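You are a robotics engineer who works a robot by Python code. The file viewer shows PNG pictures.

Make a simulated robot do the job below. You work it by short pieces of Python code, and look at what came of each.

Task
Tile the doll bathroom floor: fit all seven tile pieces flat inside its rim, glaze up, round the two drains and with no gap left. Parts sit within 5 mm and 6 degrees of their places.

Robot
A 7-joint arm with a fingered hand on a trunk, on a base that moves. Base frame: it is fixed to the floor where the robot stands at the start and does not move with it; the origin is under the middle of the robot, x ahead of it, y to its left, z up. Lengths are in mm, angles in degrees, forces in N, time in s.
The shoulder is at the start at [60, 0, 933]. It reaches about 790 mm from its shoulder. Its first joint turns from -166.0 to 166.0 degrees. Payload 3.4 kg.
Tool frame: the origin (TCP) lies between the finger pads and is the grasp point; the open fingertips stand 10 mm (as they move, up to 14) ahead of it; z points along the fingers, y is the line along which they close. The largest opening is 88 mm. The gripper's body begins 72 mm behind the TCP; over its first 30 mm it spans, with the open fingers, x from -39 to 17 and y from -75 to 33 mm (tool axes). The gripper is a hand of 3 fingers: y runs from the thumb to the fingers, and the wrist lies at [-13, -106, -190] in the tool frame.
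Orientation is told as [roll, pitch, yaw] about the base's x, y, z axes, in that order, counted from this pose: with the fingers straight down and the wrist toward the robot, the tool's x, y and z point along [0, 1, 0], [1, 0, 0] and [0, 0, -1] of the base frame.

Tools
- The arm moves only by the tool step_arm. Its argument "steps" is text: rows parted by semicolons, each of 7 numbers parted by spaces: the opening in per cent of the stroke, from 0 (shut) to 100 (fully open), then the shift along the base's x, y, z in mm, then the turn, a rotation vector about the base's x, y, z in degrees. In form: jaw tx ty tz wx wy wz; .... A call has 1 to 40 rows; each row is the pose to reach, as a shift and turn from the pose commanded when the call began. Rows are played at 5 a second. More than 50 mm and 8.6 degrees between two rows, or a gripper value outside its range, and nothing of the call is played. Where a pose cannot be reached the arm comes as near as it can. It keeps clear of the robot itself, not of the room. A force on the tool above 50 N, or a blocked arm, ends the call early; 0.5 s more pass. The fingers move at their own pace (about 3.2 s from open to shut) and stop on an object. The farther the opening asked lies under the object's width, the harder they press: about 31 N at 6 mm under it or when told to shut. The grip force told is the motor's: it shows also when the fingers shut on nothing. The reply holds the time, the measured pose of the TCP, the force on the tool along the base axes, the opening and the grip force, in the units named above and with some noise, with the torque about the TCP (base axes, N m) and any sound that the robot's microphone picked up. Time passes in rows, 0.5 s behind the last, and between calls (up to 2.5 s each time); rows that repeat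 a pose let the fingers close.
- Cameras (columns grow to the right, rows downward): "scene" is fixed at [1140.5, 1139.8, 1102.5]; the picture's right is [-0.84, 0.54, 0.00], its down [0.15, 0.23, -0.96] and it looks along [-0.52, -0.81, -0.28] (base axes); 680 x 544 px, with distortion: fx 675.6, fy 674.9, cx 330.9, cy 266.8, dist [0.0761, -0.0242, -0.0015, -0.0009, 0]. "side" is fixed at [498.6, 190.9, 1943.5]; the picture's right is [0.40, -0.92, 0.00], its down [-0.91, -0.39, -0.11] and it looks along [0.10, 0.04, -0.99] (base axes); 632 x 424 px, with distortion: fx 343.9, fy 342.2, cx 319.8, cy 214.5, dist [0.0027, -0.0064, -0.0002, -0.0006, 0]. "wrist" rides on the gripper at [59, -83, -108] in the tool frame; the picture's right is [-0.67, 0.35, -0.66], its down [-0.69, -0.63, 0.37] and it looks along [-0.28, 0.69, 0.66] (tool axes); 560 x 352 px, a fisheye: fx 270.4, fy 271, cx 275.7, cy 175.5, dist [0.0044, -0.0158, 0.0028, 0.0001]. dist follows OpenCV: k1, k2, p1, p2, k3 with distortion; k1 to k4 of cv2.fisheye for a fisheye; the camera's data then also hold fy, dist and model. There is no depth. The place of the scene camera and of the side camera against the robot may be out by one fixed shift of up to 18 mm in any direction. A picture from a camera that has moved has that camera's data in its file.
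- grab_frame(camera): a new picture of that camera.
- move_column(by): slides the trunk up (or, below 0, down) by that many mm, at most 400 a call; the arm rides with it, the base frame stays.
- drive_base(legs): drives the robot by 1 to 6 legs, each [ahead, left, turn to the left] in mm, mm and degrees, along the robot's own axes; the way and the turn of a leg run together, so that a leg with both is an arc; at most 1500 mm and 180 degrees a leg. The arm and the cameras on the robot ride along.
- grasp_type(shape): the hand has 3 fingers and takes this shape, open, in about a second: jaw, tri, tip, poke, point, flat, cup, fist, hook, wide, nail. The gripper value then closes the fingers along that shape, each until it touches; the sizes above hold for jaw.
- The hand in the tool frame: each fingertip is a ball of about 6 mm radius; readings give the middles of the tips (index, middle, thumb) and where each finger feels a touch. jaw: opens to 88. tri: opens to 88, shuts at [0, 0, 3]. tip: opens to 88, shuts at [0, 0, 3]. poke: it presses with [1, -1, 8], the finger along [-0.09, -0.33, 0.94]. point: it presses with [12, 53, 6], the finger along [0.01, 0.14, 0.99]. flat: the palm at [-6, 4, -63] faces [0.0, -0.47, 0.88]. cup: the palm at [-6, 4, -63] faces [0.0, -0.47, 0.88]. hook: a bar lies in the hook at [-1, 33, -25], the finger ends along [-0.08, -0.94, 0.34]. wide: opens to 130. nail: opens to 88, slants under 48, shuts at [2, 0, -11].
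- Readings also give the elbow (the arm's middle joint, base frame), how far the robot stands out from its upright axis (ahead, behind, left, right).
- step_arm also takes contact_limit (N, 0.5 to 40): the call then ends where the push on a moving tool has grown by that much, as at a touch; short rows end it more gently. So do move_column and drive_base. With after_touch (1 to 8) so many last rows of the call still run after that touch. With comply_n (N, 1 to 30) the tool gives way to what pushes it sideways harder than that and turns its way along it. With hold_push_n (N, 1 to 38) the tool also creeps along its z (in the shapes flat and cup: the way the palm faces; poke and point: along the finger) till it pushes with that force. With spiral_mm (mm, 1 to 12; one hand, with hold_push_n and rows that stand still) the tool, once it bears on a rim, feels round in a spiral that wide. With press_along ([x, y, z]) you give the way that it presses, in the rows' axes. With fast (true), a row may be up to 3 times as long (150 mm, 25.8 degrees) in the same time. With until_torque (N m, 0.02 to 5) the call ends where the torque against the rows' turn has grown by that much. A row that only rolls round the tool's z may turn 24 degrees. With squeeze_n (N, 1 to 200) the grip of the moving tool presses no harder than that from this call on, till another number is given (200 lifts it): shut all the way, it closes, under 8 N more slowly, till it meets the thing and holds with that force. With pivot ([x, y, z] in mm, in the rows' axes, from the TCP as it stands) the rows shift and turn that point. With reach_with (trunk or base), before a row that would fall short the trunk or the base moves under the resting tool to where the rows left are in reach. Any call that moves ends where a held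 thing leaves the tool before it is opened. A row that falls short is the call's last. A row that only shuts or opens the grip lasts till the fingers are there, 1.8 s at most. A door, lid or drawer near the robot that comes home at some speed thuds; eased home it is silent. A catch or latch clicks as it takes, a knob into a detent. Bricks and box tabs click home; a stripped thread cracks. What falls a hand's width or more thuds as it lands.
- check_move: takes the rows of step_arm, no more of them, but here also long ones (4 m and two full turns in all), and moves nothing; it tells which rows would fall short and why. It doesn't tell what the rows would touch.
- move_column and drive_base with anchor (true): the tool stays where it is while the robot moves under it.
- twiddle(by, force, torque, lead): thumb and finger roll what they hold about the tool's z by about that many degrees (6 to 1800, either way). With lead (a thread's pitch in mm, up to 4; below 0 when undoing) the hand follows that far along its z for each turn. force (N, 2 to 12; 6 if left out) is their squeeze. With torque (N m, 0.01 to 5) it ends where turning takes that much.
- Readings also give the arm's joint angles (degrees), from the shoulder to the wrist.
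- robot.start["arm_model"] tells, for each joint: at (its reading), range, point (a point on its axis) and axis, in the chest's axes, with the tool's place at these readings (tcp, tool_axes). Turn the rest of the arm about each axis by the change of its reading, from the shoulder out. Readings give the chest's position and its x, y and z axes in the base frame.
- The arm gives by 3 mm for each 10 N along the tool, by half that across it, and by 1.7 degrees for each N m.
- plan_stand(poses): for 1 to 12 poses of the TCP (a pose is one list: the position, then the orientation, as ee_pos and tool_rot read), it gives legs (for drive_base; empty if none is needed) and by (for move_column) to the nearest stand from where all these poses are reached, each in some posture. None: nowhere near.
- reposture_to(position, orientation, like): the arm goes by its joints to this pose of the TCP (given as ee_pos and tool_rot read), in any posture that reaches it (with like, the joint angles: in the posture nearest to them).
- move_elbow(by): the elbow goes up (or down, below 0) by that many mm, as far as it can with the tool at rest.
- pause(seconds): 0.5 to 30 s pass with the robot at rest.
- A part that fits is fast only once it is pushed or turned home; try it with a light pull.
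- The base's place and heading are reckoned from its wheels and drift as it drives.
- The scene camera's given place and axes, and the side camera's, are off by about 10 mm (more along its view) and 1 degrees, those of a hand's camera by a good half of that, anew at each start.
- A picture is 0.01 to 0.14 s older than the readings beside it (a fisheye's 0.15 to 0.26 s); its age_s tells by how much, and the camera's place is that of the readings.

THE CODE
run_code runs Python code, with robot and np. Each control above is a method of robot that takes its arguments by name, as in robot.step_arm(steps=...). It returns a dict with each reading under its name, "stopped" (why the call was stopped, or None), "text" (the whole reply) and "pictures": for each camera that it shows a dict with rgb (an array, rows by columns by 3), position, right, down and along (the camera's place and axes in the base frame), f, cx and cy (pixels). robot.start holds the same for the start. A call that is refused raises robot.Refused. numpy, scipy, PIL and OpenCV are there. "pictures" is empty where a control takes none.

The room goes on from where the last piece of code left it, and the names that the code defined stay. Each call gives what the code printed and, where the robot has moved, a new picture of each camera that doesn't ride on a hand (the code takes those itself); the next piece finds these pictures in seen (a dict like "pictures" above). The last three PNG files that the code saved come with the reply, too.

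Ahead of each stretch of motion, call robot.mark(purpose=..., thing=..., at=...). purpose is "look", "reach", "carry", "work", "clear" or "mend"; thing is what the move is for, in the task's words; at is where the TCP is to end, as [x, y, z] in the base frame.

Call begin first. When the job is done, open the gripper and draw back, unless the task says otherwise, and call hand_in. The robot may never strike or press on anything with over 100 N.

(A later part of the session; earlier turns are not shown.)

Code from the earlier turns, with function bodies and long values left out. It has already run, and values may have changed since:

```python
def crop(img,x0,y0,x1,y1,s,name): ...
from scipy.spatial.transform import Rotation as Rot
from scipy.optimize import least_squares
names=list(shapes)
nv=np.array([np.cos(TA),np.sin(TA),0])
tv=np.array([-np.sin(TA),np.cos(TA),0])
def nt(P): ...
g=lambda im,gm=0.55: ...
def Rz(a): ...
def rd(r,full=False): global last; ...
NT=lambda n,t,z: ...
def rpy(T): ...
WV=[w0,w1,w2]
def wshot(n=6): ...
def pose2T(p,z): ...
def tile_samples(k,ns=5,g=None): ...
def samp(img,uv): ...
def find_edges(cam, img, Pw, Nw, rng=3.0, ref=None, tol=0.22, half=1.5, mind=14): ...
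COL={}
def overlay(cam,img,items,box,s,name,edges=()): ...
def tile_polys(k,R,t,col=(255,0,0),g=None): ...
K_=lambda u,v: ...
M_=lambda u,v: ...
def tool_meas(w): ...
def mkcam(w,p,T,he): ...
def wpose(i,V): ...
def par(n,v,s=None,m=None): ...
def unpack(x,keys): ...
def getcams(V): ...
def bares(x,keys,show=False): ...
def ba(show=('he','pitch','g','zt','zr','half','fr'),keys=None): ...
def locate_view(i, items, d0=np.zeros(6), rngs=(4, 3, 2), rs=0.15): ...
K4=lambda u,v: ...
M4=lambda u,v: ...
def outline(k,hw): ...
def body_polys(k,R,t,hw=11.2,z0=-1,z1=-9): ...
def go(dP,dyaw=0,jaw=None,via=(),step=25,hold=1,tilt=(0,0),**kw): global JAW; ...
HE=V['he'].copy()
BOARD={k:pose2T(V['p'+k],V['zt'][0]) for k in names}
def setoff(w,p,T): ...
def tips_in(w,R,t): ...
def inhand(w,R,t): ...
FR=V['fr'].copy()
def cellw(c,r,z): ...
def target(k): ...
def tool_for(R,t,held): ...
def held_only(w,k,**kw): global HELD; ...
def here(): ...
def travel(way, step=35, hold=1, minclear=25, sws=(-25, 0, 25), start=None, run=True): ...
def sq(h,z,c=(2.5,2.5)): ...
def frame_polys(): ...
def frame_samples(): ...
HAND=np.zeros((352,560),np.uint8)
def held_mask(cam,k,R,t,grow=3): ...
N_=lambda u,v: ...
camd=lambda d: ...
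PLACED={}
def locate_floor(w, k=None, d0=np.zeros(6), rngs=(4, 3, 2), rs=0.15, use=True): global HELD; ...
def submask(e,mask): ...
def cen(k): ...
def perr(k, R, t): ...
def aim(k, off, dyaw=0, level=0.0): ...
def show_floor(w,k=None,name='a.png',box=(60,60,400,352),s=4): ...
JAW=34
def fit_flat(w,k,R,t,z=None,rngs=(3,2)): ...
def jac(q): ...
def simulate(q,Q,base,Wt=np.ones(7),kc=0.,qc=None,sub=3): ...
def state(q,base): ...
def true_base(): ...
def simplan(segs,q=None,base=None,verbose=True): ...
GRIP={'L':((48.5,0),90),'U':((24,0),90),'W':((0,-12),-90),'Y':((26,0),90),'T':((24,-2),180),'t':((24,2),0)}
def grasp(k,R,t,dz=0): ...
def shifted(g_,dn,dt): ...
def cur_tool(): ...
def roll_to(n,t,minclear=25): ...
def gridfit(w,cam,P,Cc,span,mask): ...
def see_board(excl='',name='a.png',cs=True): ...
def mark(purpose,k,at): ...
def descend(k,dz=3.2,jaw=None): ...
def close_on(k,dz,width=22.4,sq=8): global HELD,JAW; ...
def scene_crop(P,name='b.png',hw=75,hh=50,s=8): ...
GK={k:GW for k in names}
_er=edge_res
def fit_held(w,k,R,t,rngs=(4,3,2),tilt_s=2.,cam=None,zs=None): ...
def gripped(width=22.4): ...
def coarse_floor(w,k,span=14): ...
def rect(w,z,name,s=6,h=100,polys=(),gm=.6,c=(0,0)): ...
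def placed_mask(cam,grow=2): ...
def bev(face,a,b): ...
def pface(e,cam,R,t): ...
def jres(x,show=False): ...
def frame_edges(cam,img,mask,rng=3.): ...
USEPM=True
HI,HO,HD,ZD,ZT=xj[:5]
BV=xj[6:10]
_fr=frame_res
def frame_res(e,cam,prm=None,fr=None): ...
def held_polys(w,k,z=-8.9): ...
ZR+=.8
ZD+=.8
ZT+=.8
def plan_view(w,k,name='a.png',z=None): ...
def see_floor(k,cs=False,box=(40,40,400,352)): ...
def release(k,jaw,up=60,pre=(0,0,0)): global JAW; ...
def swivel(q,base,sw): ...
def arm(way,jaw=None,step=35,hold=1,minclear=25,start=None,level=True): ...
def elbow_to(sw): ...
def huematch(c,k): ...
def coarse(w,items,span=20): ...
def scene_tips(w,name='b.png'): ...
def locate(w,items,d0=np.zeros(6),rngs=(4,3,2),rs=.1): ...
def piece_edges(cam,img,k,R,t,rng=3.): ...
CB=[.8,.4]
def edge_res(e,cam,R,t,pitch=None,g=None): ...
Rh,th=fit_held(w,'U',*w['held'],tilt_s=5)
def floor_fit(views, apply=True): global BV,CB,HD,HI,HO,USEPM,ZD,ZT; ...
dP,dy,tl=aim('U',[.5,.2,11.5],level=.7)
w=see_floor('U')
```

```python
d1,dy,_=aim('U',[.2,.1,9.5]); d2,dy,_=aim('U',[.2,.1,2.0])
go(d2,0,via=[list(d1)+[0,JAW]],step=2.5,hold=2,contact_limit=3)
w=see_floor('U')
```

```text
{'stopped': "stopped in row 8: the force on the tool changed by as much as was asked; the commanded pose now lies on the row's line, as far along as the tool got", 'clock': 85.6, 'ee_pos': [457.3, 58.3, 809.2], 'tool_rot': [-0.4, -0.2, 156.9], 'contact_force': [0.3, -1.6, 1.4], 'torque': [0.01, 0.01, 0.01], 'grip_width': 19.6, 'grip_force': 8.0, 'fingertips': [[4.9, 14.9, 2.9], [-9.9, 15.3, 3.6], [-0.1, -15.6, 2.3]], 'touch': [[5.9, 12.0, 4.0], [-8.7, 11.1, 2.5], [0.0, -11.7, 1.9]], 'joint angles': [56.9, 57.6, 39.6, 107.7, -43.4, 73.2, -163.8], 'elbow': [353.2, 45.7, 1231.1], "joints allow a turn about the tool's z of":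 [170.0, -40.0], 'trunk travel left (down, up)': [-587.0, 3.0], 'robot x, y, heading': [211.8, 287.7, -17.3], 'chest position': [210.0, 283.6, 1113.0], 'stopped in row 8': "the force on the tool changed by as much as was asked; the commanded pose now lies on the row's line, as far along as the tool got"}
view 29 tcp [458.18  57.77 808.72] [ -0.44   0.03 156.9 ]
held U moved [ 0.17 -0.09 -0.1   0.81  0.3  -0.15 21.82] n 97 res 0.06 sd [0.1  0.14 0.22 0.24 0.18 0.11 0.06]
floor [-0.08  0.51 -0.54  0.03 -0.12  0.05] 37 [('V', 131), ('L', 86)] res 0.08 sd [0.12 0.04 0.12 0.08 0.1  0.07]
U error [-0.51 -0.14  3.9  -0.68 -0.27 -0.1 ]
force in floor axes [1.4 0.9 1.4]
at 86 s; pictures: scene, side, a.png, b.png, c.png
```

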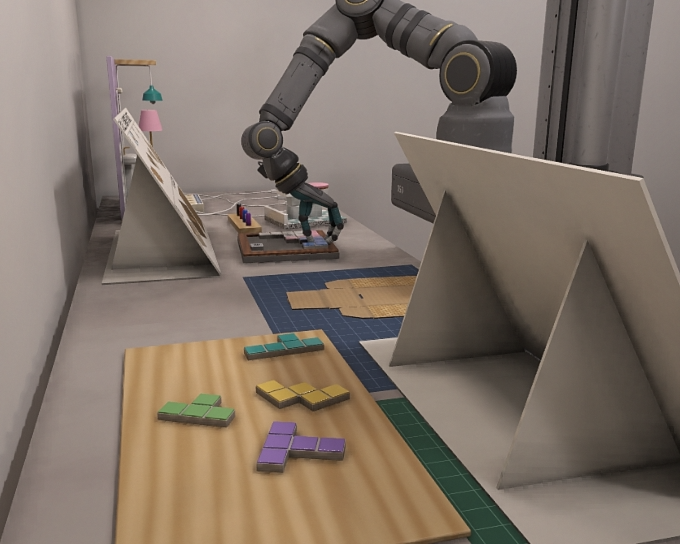

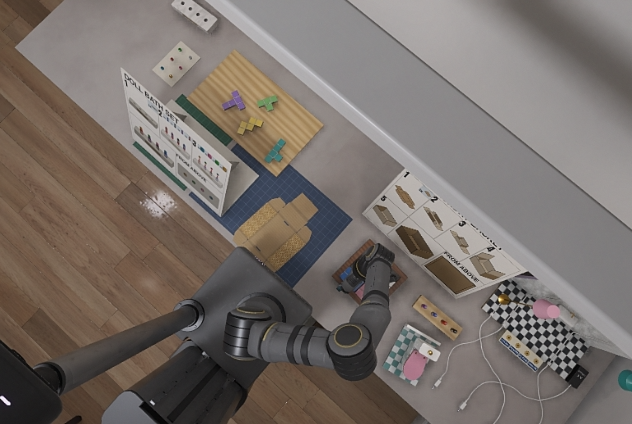

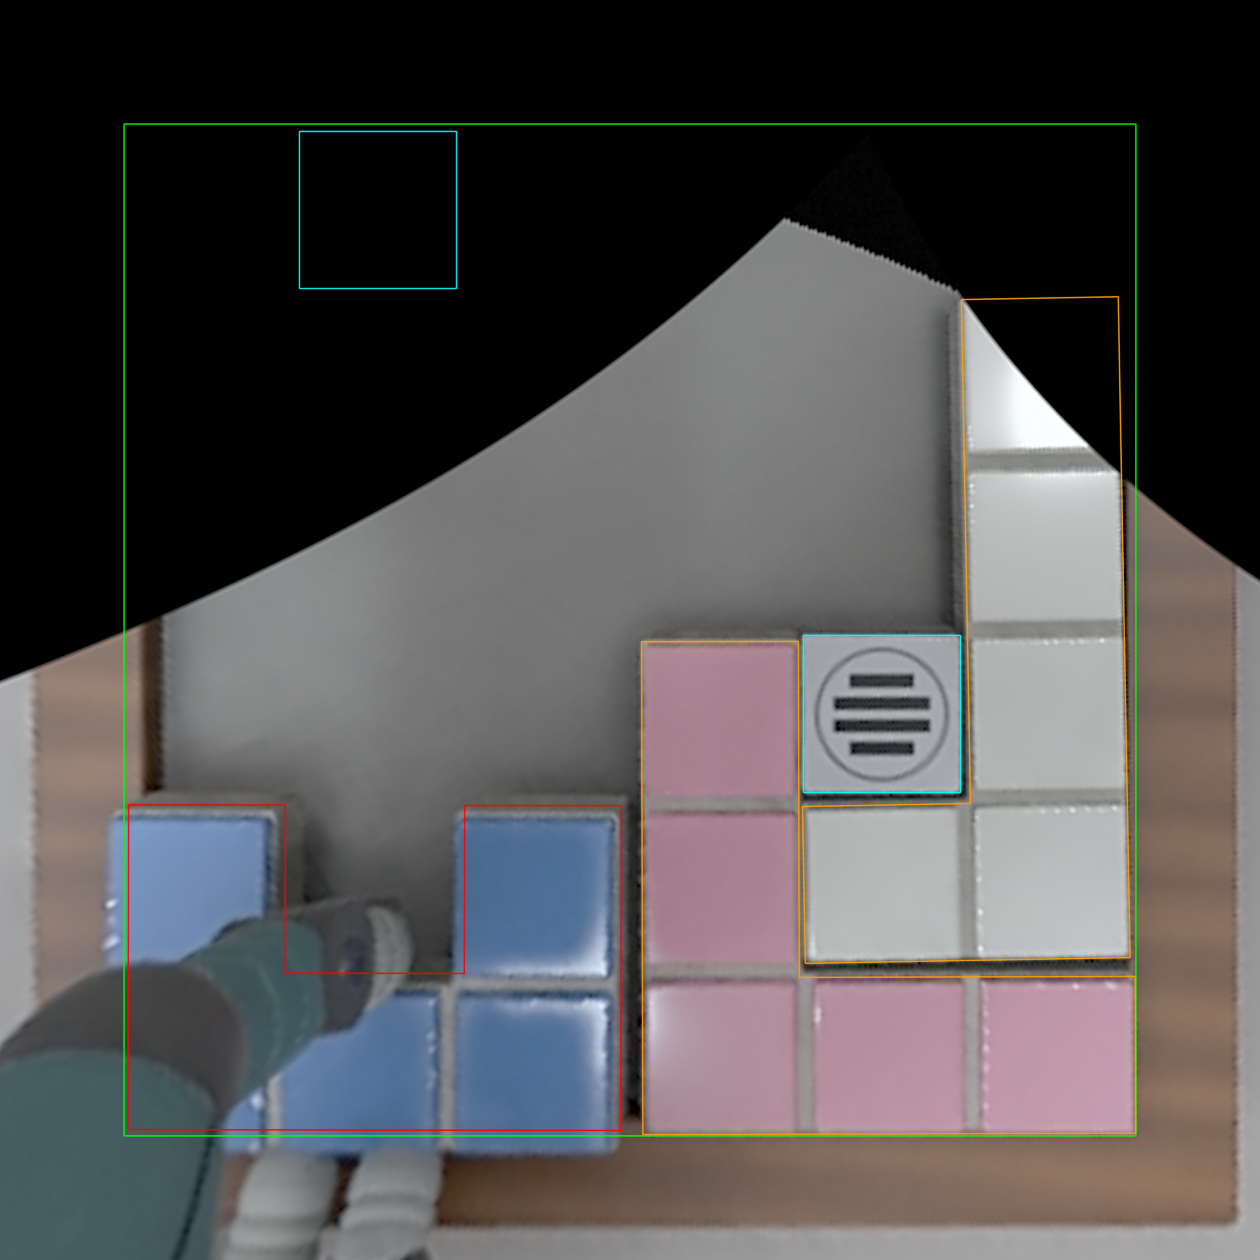

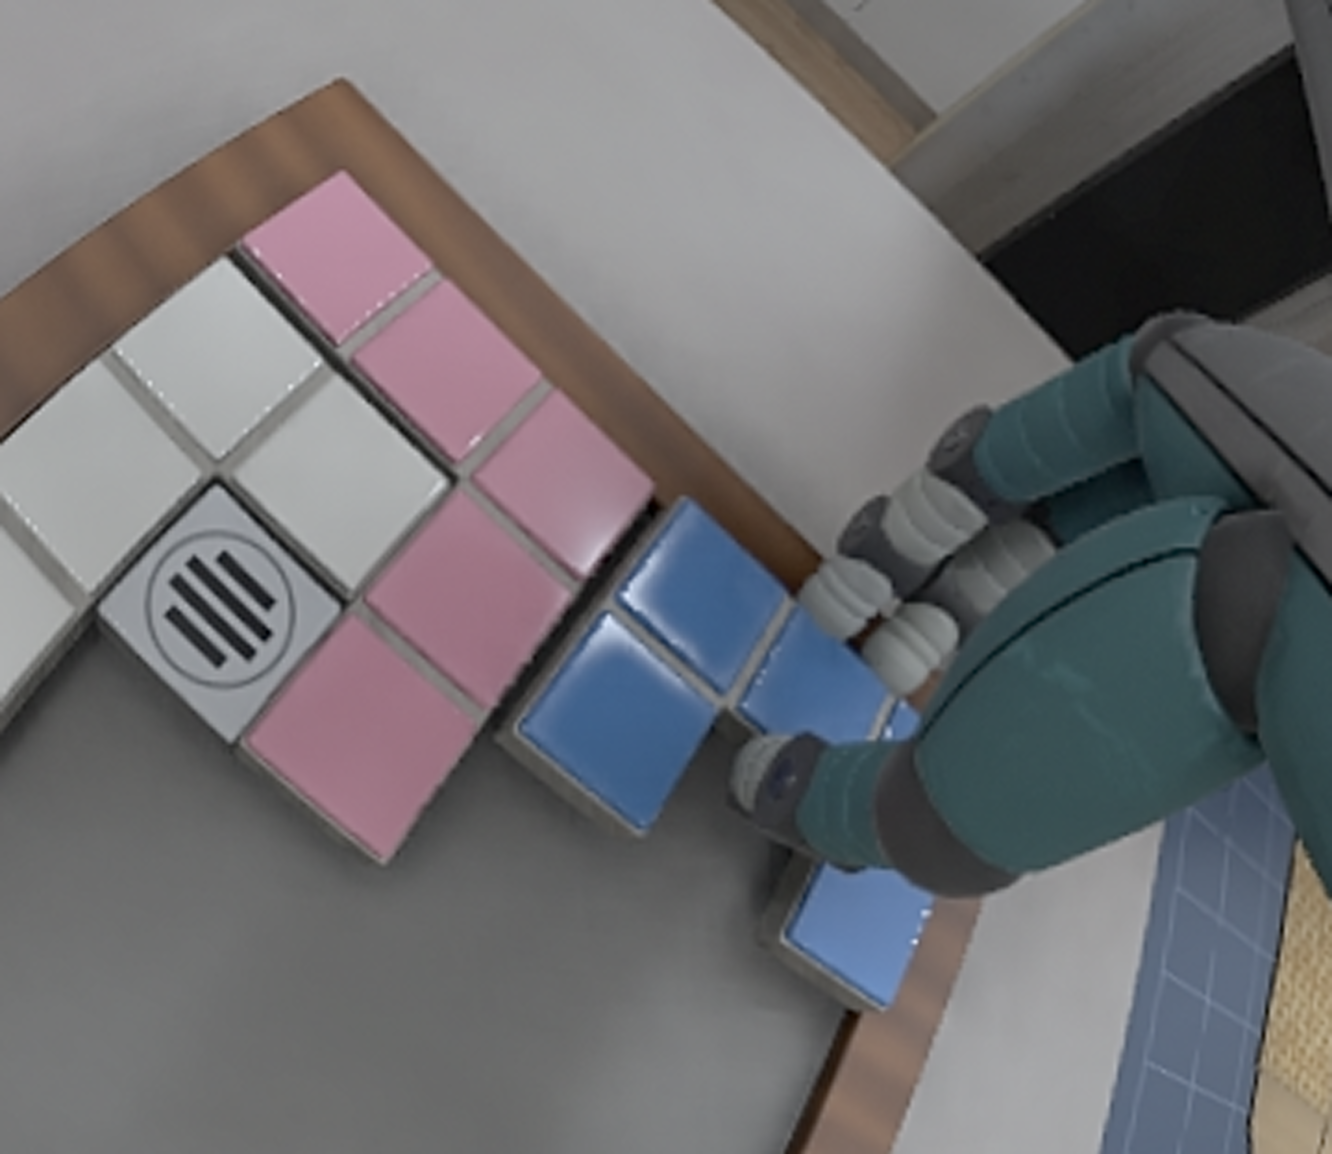

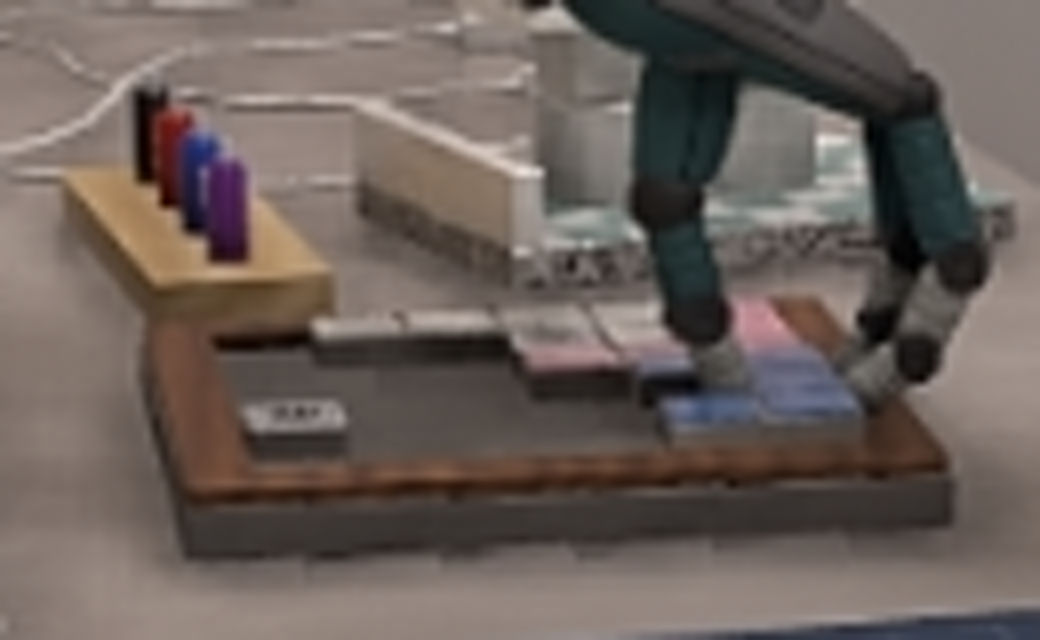

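```python
def release(k,jaw,up=60,pre=None):
    global JAW
    p,_=cur_tool(); mark('clear',k,p+[0,0,up]); b=np.zeros(3) if pre is None else np.array(pre,float)
    rows=([] if pre is None else [f"{JAW} {b[0]:.2f} {b[1]:.2f} {b[2]:.2f} 0 0 0"]*2)+[f"{jaw} {b[0]:.2f} {b[1]:.2f} {b[2]:.2f} 0 0 0"]*2+[f"{jaw} {b[0]:.2f} {b[1]:.2f} {z*up/63:.1f} 0 0 0" for z in (3,10,22,38,52,60,63)]
    r=rd(robot.step_arm(steps='; '.join(rows))); JAW=jaw
    w=wshot(); locate_floor(w); R,t=fit_held(w,k,*target(k),tilt_s=4); print(k,'free fit',perr(k,R,t))
    PLACED[k]=fit_flat(w,k,R,t)
    for kk in PLACED:
        if kk!=k:
            try: fit_flat(w,kk,*PLACED[kk])
            except Exception as ex: print(kk,'unseen')
    plan_view(w,None); crop(g(w['f32'],.7),40,40,400,352,3,'b.png'); scene_crop(np.r_[FR[:2],815],'c.png',65,40,8); return w
w=release('U',34,pre=Rz(FR[2])@[.8,.1,.3])
```

```text
{'stopped': None, 'clock': 89.6, 'ee_pos': [456.7, 58.6, 868.1], 'tool_rot': [-0.5, -0.1, 156.9], 'contact_force': [-0.9, 0.3, -0.1], 'torque': [-0.03, -0.02, -0.02], 'grip_width': 29.2, 'grip_force': 0.0, 'fingertips': [[5.0, 20.3, 2.9], [-10.0, 21.1, 3.2], [0.2, -23.0, 3.0]], 'joint angles': [60.8, 47.7, 44.9, 111.3, -37.7, 78.4, -166.7], 'elbow': [334.9, 65.3, 1272.3], "joints allow a turn about the tool's z of": [160.0, -40.0], 'trunk travel left (down, up)': [-587.0, 3.0], 'robot x, y, heading': [211.8, 287.7, -17.3], 'chest position': [210.0, 283.7, 1113.0]}
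view 30 tcp [456.5   56.57 868.39] [ -0.39   0.08 156.98]
floor [ 0.86 -0.52  0.41  0.12 -0.17 -0.16] 36 [('V', 140), ('L', 100)] res 0.07 sd [0.24 0.19 0.19 0.13 0.15 0.09]
held U moved [ 0.2  -0.61  1.   -0.39  0.57 -0.51 21.56] n 131 res 0.12 sd [0.11 0.17 0.42 0.43 0.34 0.14 0.07]
U free fit [ 0.49  0.42  1.   -0.37 -0.58 -0.51]
U flat: moved [-0.25  0.4  -0.22] n 117 res 0.17 error [ 0.22  0.03  0.    0.    0.   -0.72]
V flat: moved [-0.03 -0.01 -0.13] n 140 res 0.1 error [ 1.   -0.84  0.    0.    0.    0.03]
L flat: moved [0.03 0.02 0.16] n 100 res 0.21 error [-0.51  0.14  0.    0.    0.    1.19]
at 90 s; pictures: scene, side, a.png, b.png, c.png
```

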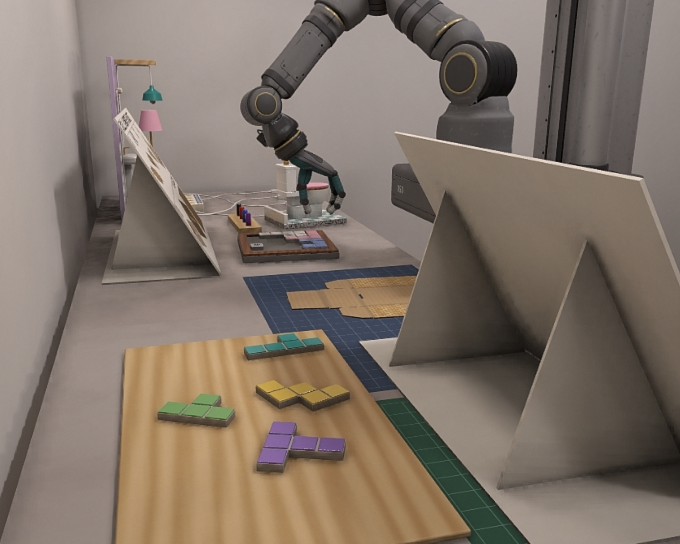

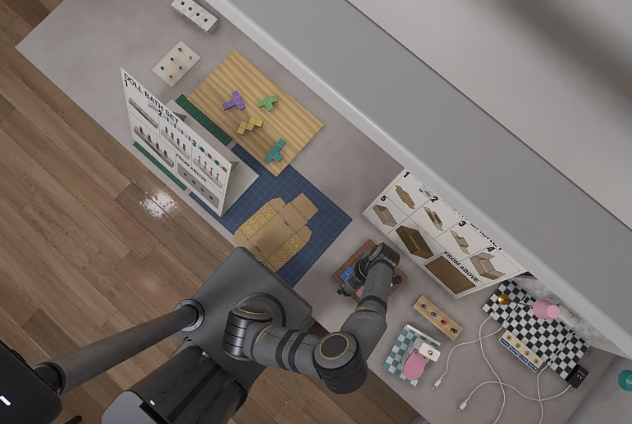

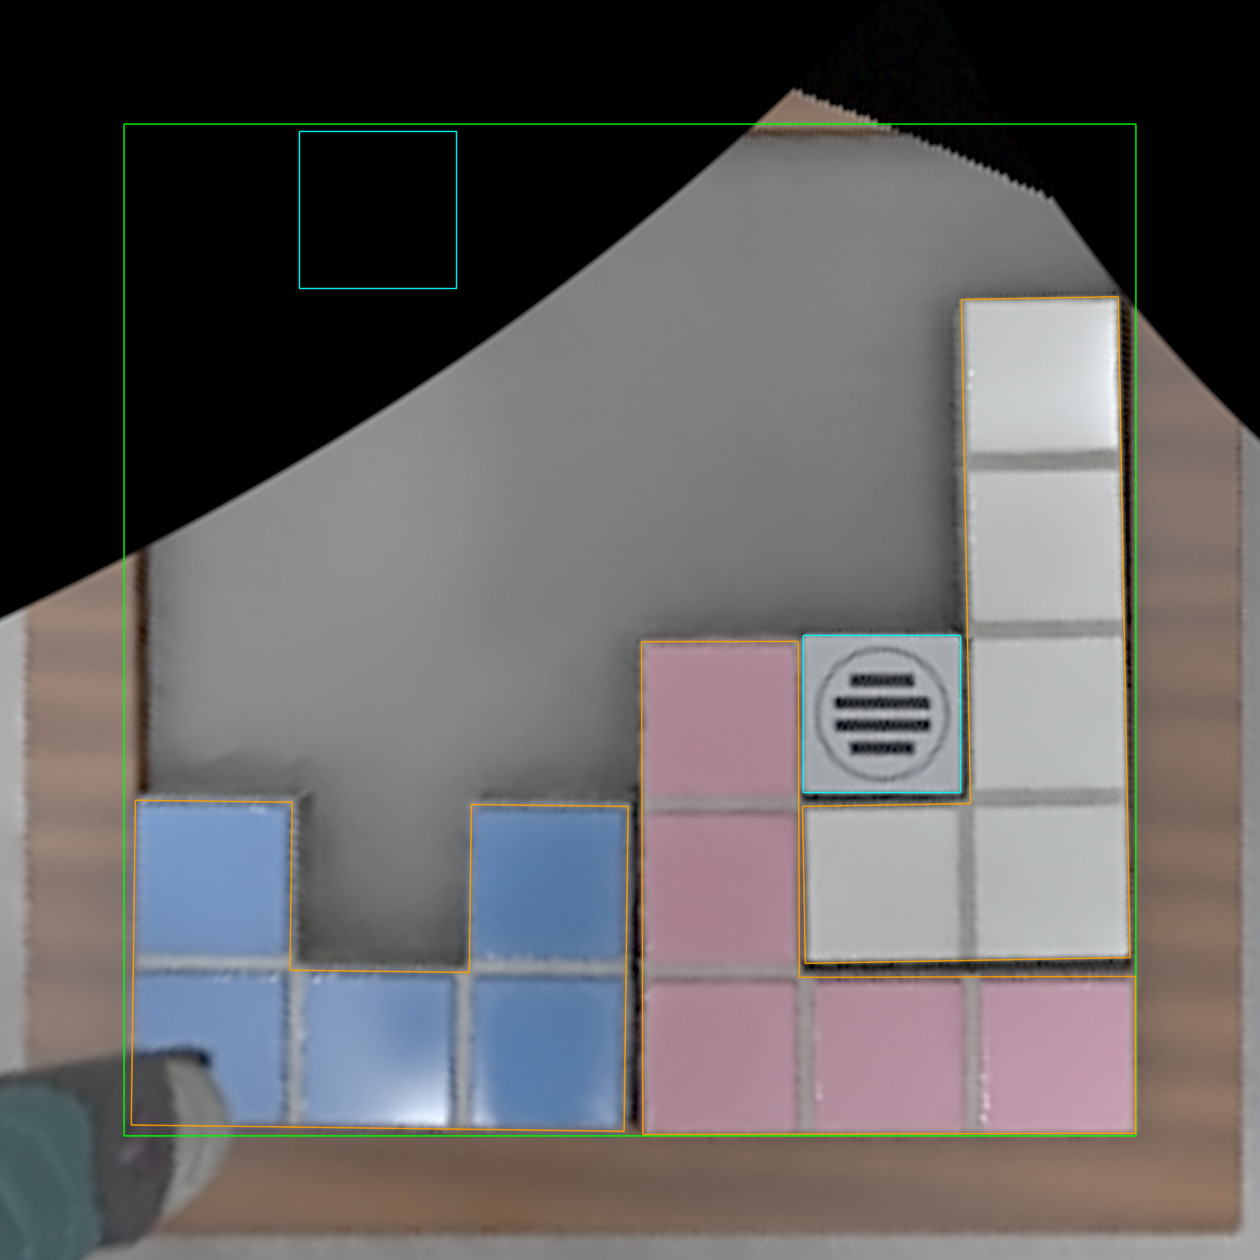

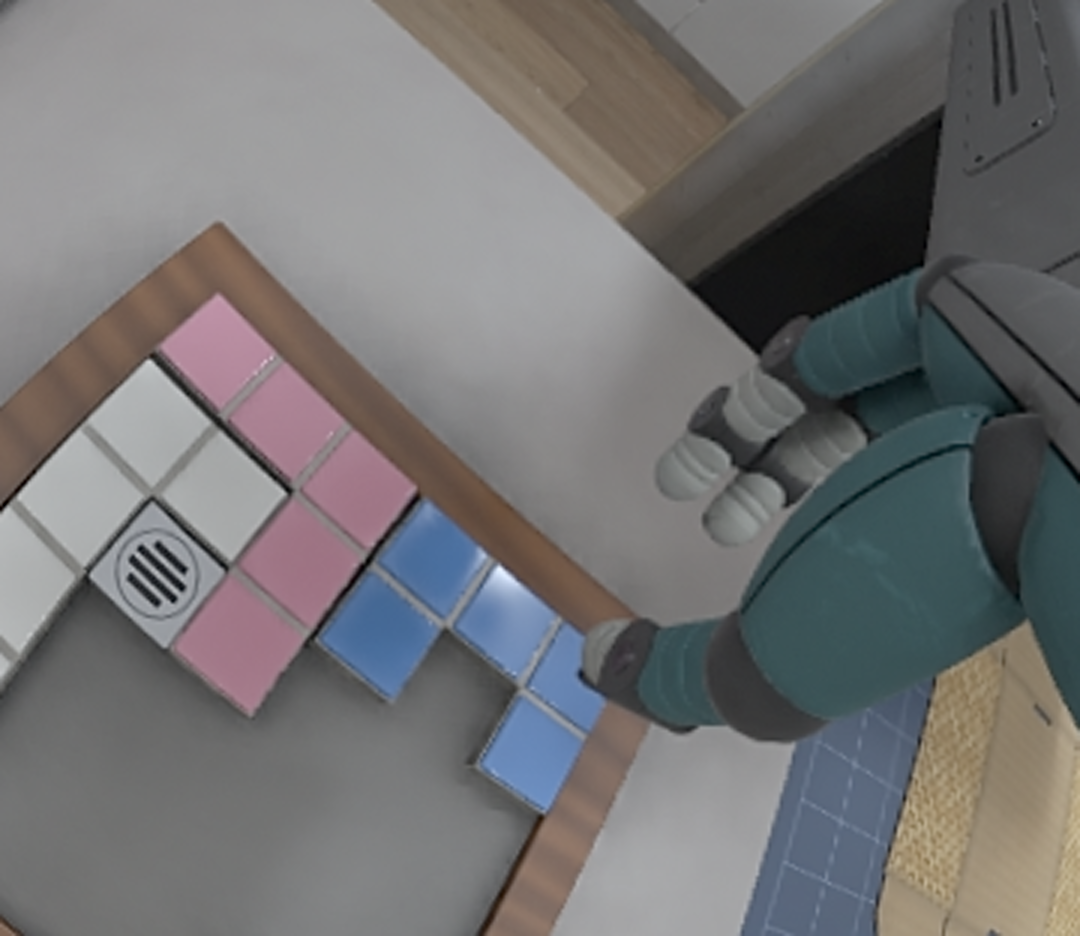

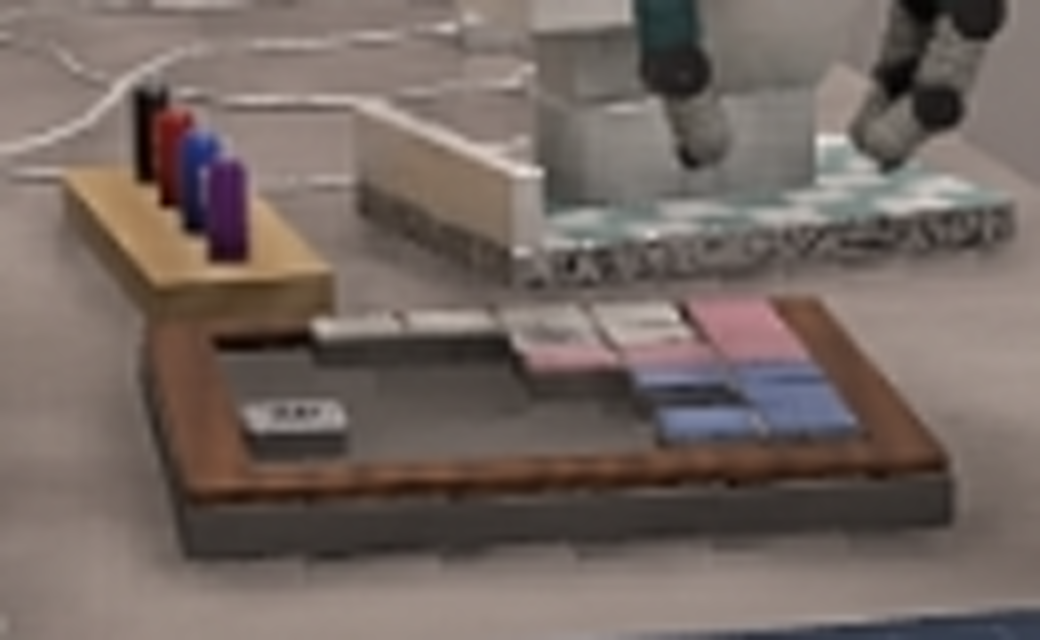

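```python
GRIP['W']=((0.6,-12),-90); GRIP['Y']=((49,0),90)
b=true_base(); n0,t0=b[:2]@nv[:2],b[:2]@tv[:2]; print(n0,t0,b)
for nb,tb in ((128,490),(128,510)):
    print(nb,tb); k='W'
    q,bb,_=simplan([('arm',[NT(500,380,880)+[120],shifted(grasp(k,*BOARD[k],65),n0-nb+5,t0-tb)]),('drive',(nb,tb)),('arm',[grasp(k,*BOARD[k],2)]),('arm',[grasp(k,*BOARD[k],25),shifted(grasp(k,*BOARD[k],60),-5,-40)]),('arm',[NT(540,420,865)+[80],grasp(k,*target(k),30)]),('arm',[grasp(k,*target(k),1)]),('arm',[grasp(k,*target(k),60)])])
    k='Y'; print(' Y')
    q,bb,_=simplan([('arm',[NT(550,420,870)+[72],grasp(k,*BOARD[k],45)]),('arm',[grasp(k,*BOARD[k],2)]),('arm',[grasp(k,*BOARD[k],25),shifted(grasp(k,*BOARD[k],60),-5,-40)]),('arm',[NT(540,420,865)+[72],grasp(k,*target(k),30)]),('arm',[grasp(k,*target(k),4)])],q,bb)
```

```text
114.04015927393412 337.08227593636764 [ 211.12582319  286.45332161  -17.40845097 1113.        ]
128 490
  arm clear (109, 'easel2', 23) sw 43 D 536 maxD 536 lim 8 dq 8 q [-2.0, 74.0, 45.0, 57.0, -7.0, 57.0, -89.0]
  drive clear (107, 'easel', 13) sw 43 D 536 maxD 536 lim 44 dq 0 q [-2.0, 74.0, 45.0, 57.0, -7.0, 57.0, -89.0]
  arm clear (84, 'easel', 12) sw 44 D 542 maxD 542 lim 35 dq 3 q [-3.0, 83.0, 43.0, 53.0, -8.0, 54.0, -93.0]
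  arm clear (87, 'easel', 13) sw 43 D 513 maxD 540 lim 37 dq 6 q [6.0, 70.0, 45.0, 68.0, -7.0, 54.0, -92.0]
  arm clear (100, 'bottles', 28) sw 33 D 541 maxD 541 lim 30 dq 9 q [72.0, 75.0, 34.0, 54.0, -9.0, 85.0, -135.0]
  arm clear (92, 'bottles', 28) sw 33 D 547 maxD 547 lim 31 dq 2 q [71.0, 80.0, 33.0, 50.0, -10.0, 84.0, -136.0]
  arm clear (94, 'bottles', 28) sw 33 D 537 maxD 545 lim 28 dq 3 q [73.0, 71.0, 35.0, 56.0, -8.0, 87.0, -133.0]
 Y
  arm clear (109, 'strut', 27) sw 38 D 451 maxD 530 lim 30 dq 8 q [22.0, 62.0, 44.0, 91.0, -1.0, 37.0, -91.0]
  arm clear (98, 'strut', 27) sw 40 D 461 maxD 461 lim 49 dq 2 q [20.0, 69.0, 42.0, 88.0, -3.0, 34.0, -93.0]
  arm clear (101, 'strut', 27) sw 38 D 438 maxD 458 lim 51 dq 4 q [29.0, 58.0, 45.0, 95.0, -1.0, 39.0, -94.0]
  arm clear (105, 'easel2', 27) sw 34 D 515 maxD 515 lim 39 dq 8 q [70.0, 70.0, 36.0, 67.0, -7.0, 76.0, -129.0]
  arm clear (93, 'easel2', 27) sw 34 D 520 maxD 520 lim 40 dq 2 q [69.0, 73.0, 35.0, 65.0, -8.0, 74.0, -130.0]
128 510
  arm clear (108, 'easel2', 23) sw 43 D 528 maxD 528 lim 8 dq 7 q [2.0, 73.0, 45.0, 61.0, -7.0, 57.0, -91.0]
  drive clear (108, 'easel', 13) sw 43 D 528 maxD 528 lim 45 dq 0 q [2.0, 73.0, 45.0, 61.0, -7.0, 57.0, -91.0]
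  arm clear (85, 'easel', 12) sw 44 D 535 maxD 535 lim 37 dq 3 q [0.0, 81.0, 43.0, 57.0, -8.0, 53.0, -94.0]
  arm clear (88, 'easel', 13) sw 42 D 506 maxD 533 lim 38 dq 5 q [10.0, 69.0, 45.0, 71.0, -7.0, 54.0, -94.0]
  arm clear (100, 'bottles', 28) sw 33 D 558 maxD 558 lim 24 dq 10 q [70.0, 80.0, 33.0, 42.0, -9.0, 91.0, -136.0]
  arm clear (92, 'bottles', 28) sw 33 D 563 maxD 563 lim 25 dq 3 q [68.0, 85.0, 33.0, 38.0, -10.0, 90.0, -138.0]
  arm clear (94, 'bottles', 28) sw 33 D 553 maxD 561 lim 23 dq 3 q [71.0, 75.0, 34.0, 46.0, -8.0, 92.0, -135.0]
 Y
  arm clear (109, 'strut', 27) sw 38 D 448 maxD 546 lim 26 dq 10 q [25.0, 62.0, 44.0, 92.0, -1.0, 38.0, -93.0]
  arm clear (98, 'strut', 27) sw 40 D 458 maxD 458 lim 50 dq 2 q [23.0, 68.0, 42.0, 89.0, -3.0, 35.0, -95.0]
  arm clear (101, 'strut', 27) sw 38 D 436 maxD 455 lim 51 dq 3 q [32.0, 58.0, 45.0, 95.0, -1.0, 41.0, -96.0]
  arm clear (105, 'easel2', 27) sw 34 D 530 maxD 530 lim 35 dq 9 q [69.0, 73.0, 35.0, 60.0, -7.0, 80.0, -130.0]
  arm clear (93, 'easel2', 27) sw 34 D 535 maxD 535 lim 36 dq 2 q [68.0, 77.0, 34.0, 57.0, -8.0, 78.0, -131.0]
at 90 s; pictures: none, as the robot has not moved
```

```python
GRIP['Y']=((45.5,0),90)
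k='W'; nb,tb=127,490; mark('reach',k,grasp(k,*BOARD[k],2))
arm([NT(500,380,880)+[120],shifted(grasp(k,*BOARD[k],55),n0-nb,t0-tb)],jaw=67,hold=0)
roll_to(nb,tb,minclear=45)
w=see_board(); print(tips_in(w,*BOARD[k]),nt(np.r_[true_base()[:2],0]),true_base()); print([(e['k'],e['ref'].round()) for e in w['E']])
scene_tips(w)
```

```text
arm clear (109, 'easel2', 23) sw 43 D 533 maxD 533 lim 8 dq 8 q [-1.0, 75.0, 45.0, 58.0, -7.0, 56.0, -89.0]
{'stopped': None, 'clock': 93.6, 'ee_pos': [774.6, 423.0, 850.5], 'tool_rot': [0.4, 0.2, 92.8], 'contact_force': [0.1, 0.4, 0.2], 'torque': [0.0, -0.01, 0.0], 'grip_width': 59.4, 'grip_force': 0.1, 'fingertips': [[4.8, 35.2, 3.1], [-8.3, 35.5, 3.1], [0.1, -35.9, 2.9]], 'joint angles': [-1.8, 74.6, 43.8, 57.7, -6.1, 56.3, -89.6], 'elbow': [522.1, 218.6, 1157.8], "joints allow a turn about the tool's z of": [180.0, -20.0], 'trunk travel left (down, up)': [-587.0, 3.0], 'robot x, y, heading': [211.8, 287.7, -17.3], 'chest position': [211.2, 285.1, 1113.4]}
  drive clear (103, 'easel', 13) sw 42 D 534 maxD 534 lim 43 dq 0 q [-2.0, 75.0, 44.0, 58.0, -6.0, 56.0, -90.0]
leg [12.4, 151.4, 0.0]
{'stopped': None, 'clock': 95.3, 'ee_pos': [831.5, 563.2, 849.8], 'tool_rot': [0.2, 0.2, 93.0], 'contact_force': [0.6, 0.6, -0.2], 'torque': [0.0, 0.01, 0.0], 'grip_width': 59.4, 'grip_force': 0.1, 'fingertips': [[4.8, 35.2, 3.1], [-8.3, 35.5, 3.1], [0.1, -35.9, 2.9]], 'joint angles': [-1.7, 74.6, 43.8, 57.8, -6.1, 56.2, -89.7], 'elbow': [578.4, 360.4, 1158.4], 'trunk travel left (down, up)': [-587.0, 3.0], 'robot x, y, heading': [268.1, 425.9, -17.5], 'chest position': [266.6, 424.7, 1112.8]}
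view 31 tcp [831.49 563.03 850.61] [ 0.4   0.27 93.1 ]
coarse 0.0 -4.0 183.0
located [-0.06 -4.16 -0.11 -0.1  -0.07 -0.07 21.85 21.56 21.41 21.56] [('Y', 120), ('T', 49), ('t', 81), ('W', 130)] res 0.21
[[  8.18 -42.13  51.89]
 [ -4.92 -42.46  51.83]
 [  3.31  28.96  52.5 ]] [[126.3 485.    0. ]] [ 267.78919195  423.67504646  -17.46000914 1112.8       ]
[('Y', array([ 54., 103., 105.], dtype=float32)), ('T', array([105.,  88., 148.], dtype=float32)), ('t', array([ 87., 123.,  83.], dtype=float32)), ('W', array([151., 135.,  75.], dtype=float32))]
at 95 s; pictures: scene, side, a.png, b.png
```

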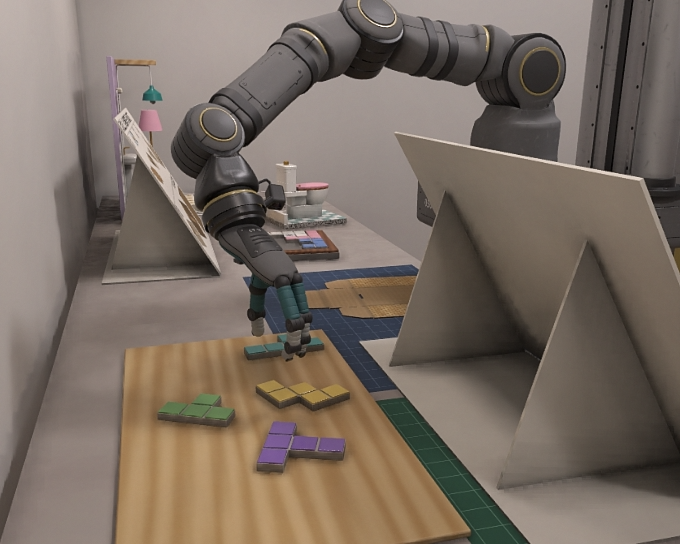

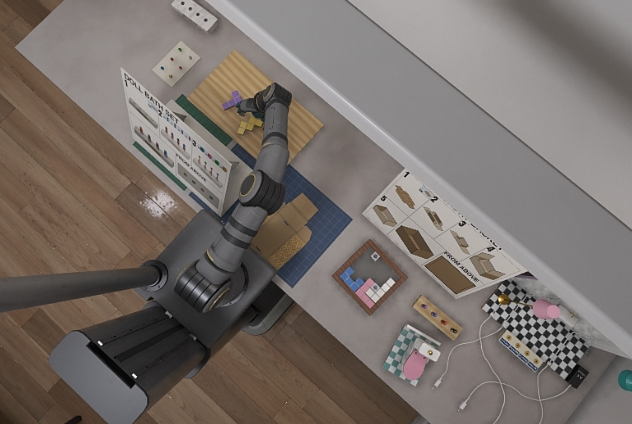

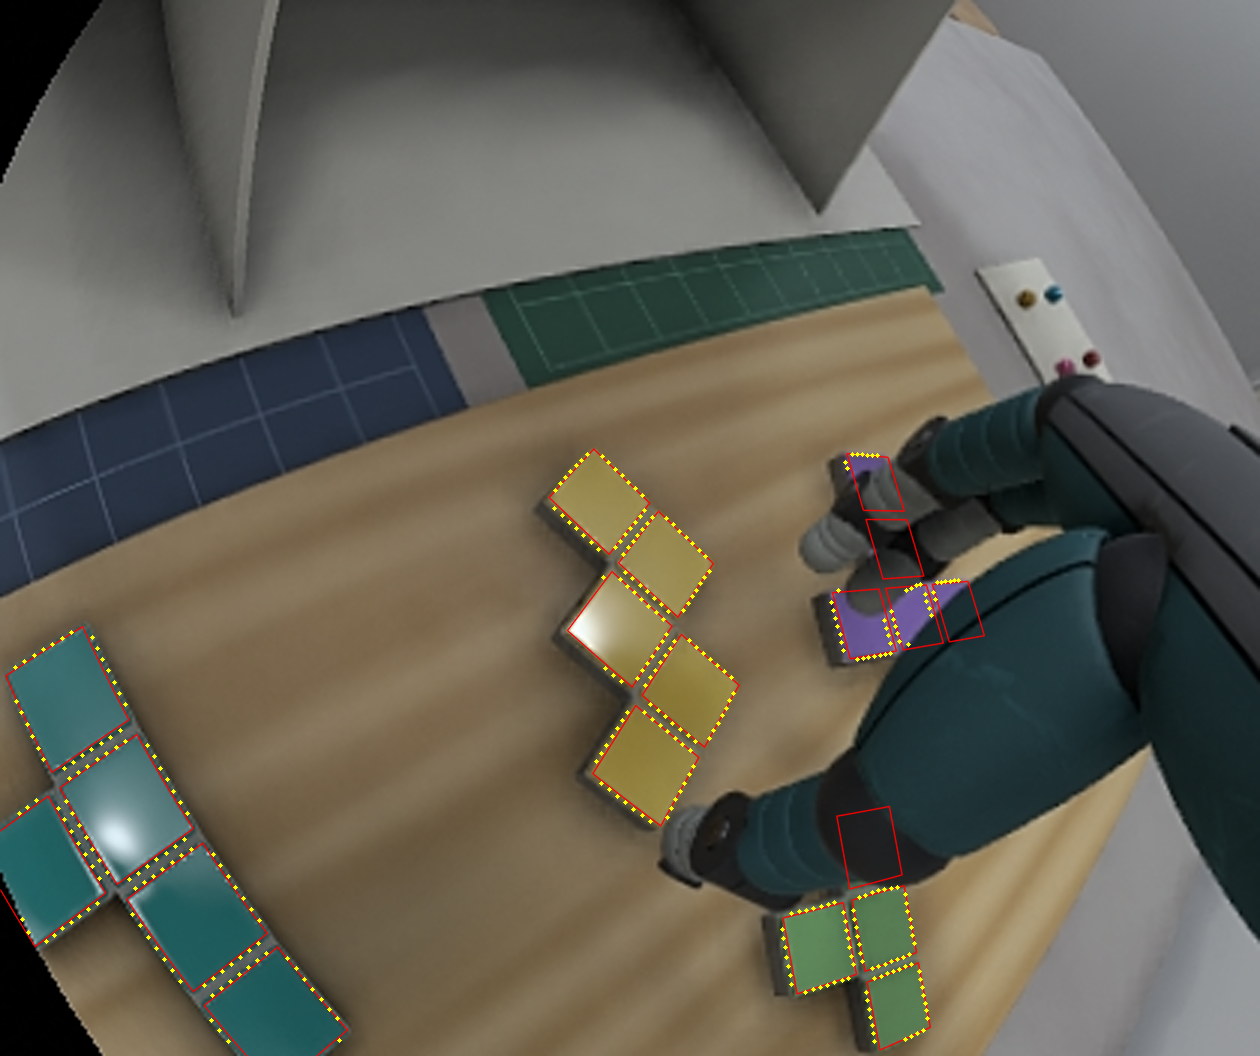

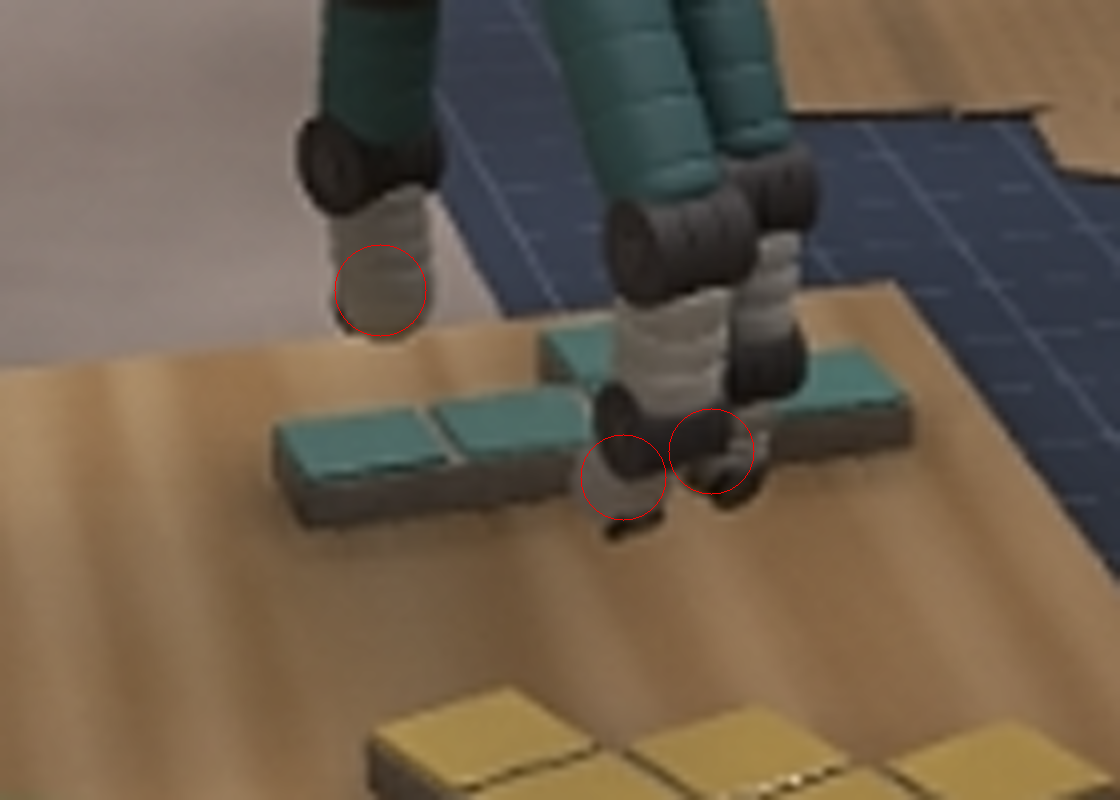

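```python
COL['Y']=np.array([54,103,105.])
for kk in 'YW': BOARD[kk]=fit_flat(w,kk,*BOARD[kk],z=BOARD[kk][1][2])
w=descend('W',13); scene_tips(w)
```

```text
Y flat: moved [ 0.01 -0.05 -0.64] n 119 res 0.11 error 
W flat: moved [-0.04  0.1  -0.09] n 117 res 0.17 error 
  arm clear (86, 'easel', 13) sw 44 D 543 maxD 543 lim 37 dq 2 q [-4.0, 81.0, 43.0, 52.0, -7.0, 54.0, -92.0]
{'stopped': None, 'clock': 97.6, 'ee_pos': [832.2, 569.6, 810.4], 'tool_rot': [0.2, 0.1, 93.0], 'contact_force': [0.2, 0.1, -0.4], 'mean force': [0.23, 0.08, -0.33], 'torque': [0.0, 0.01, 0.01], 'grip_width': 59.4, 'grip_force': 0.0, 'fingertips': [[4.8, 35.2, 3.1], [-8.3, 35.5, 3.1], [0.1, -35.9, 2.9]], 'joint angles': [-4.2, 80.9, 42.7, 52.9, -6.7, 54.7, -91.8], 'elbow': [584.5, 368.9, 1131.2], "joints allow a turn about the tool's z of": [180.0, -10.0], 'trunk travel left (down, up)': [-587.0, 3.0], 'robot x, y, heading': [268.0, 425.8, -17.5], 'chest position': [266.4, 424.3, 1112.8]}
view 32 tcp [832.38 567.93 808.71] [ 0.32  0.11 93.01]
located [ 0.44  0.41 -1.29 -0.26  0.04  0.11 21.93 21.63 21.49 21.69] [('Y', 67), ('T', 19), ('t', 86), ('W', 134)] res 0.13
W flat: moved [-0.01 -0.02 -0.11] n 109 res 0.17 error 
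tcp in piece [  1.64 -12.93  13.35] [[  6.7  -48.07  10.06]
 [ -6.4  -48.46   9.98]
 [  1.52  22.99  10.68]]
at 98 s; pictures: scene, side, a.png, b.png
```

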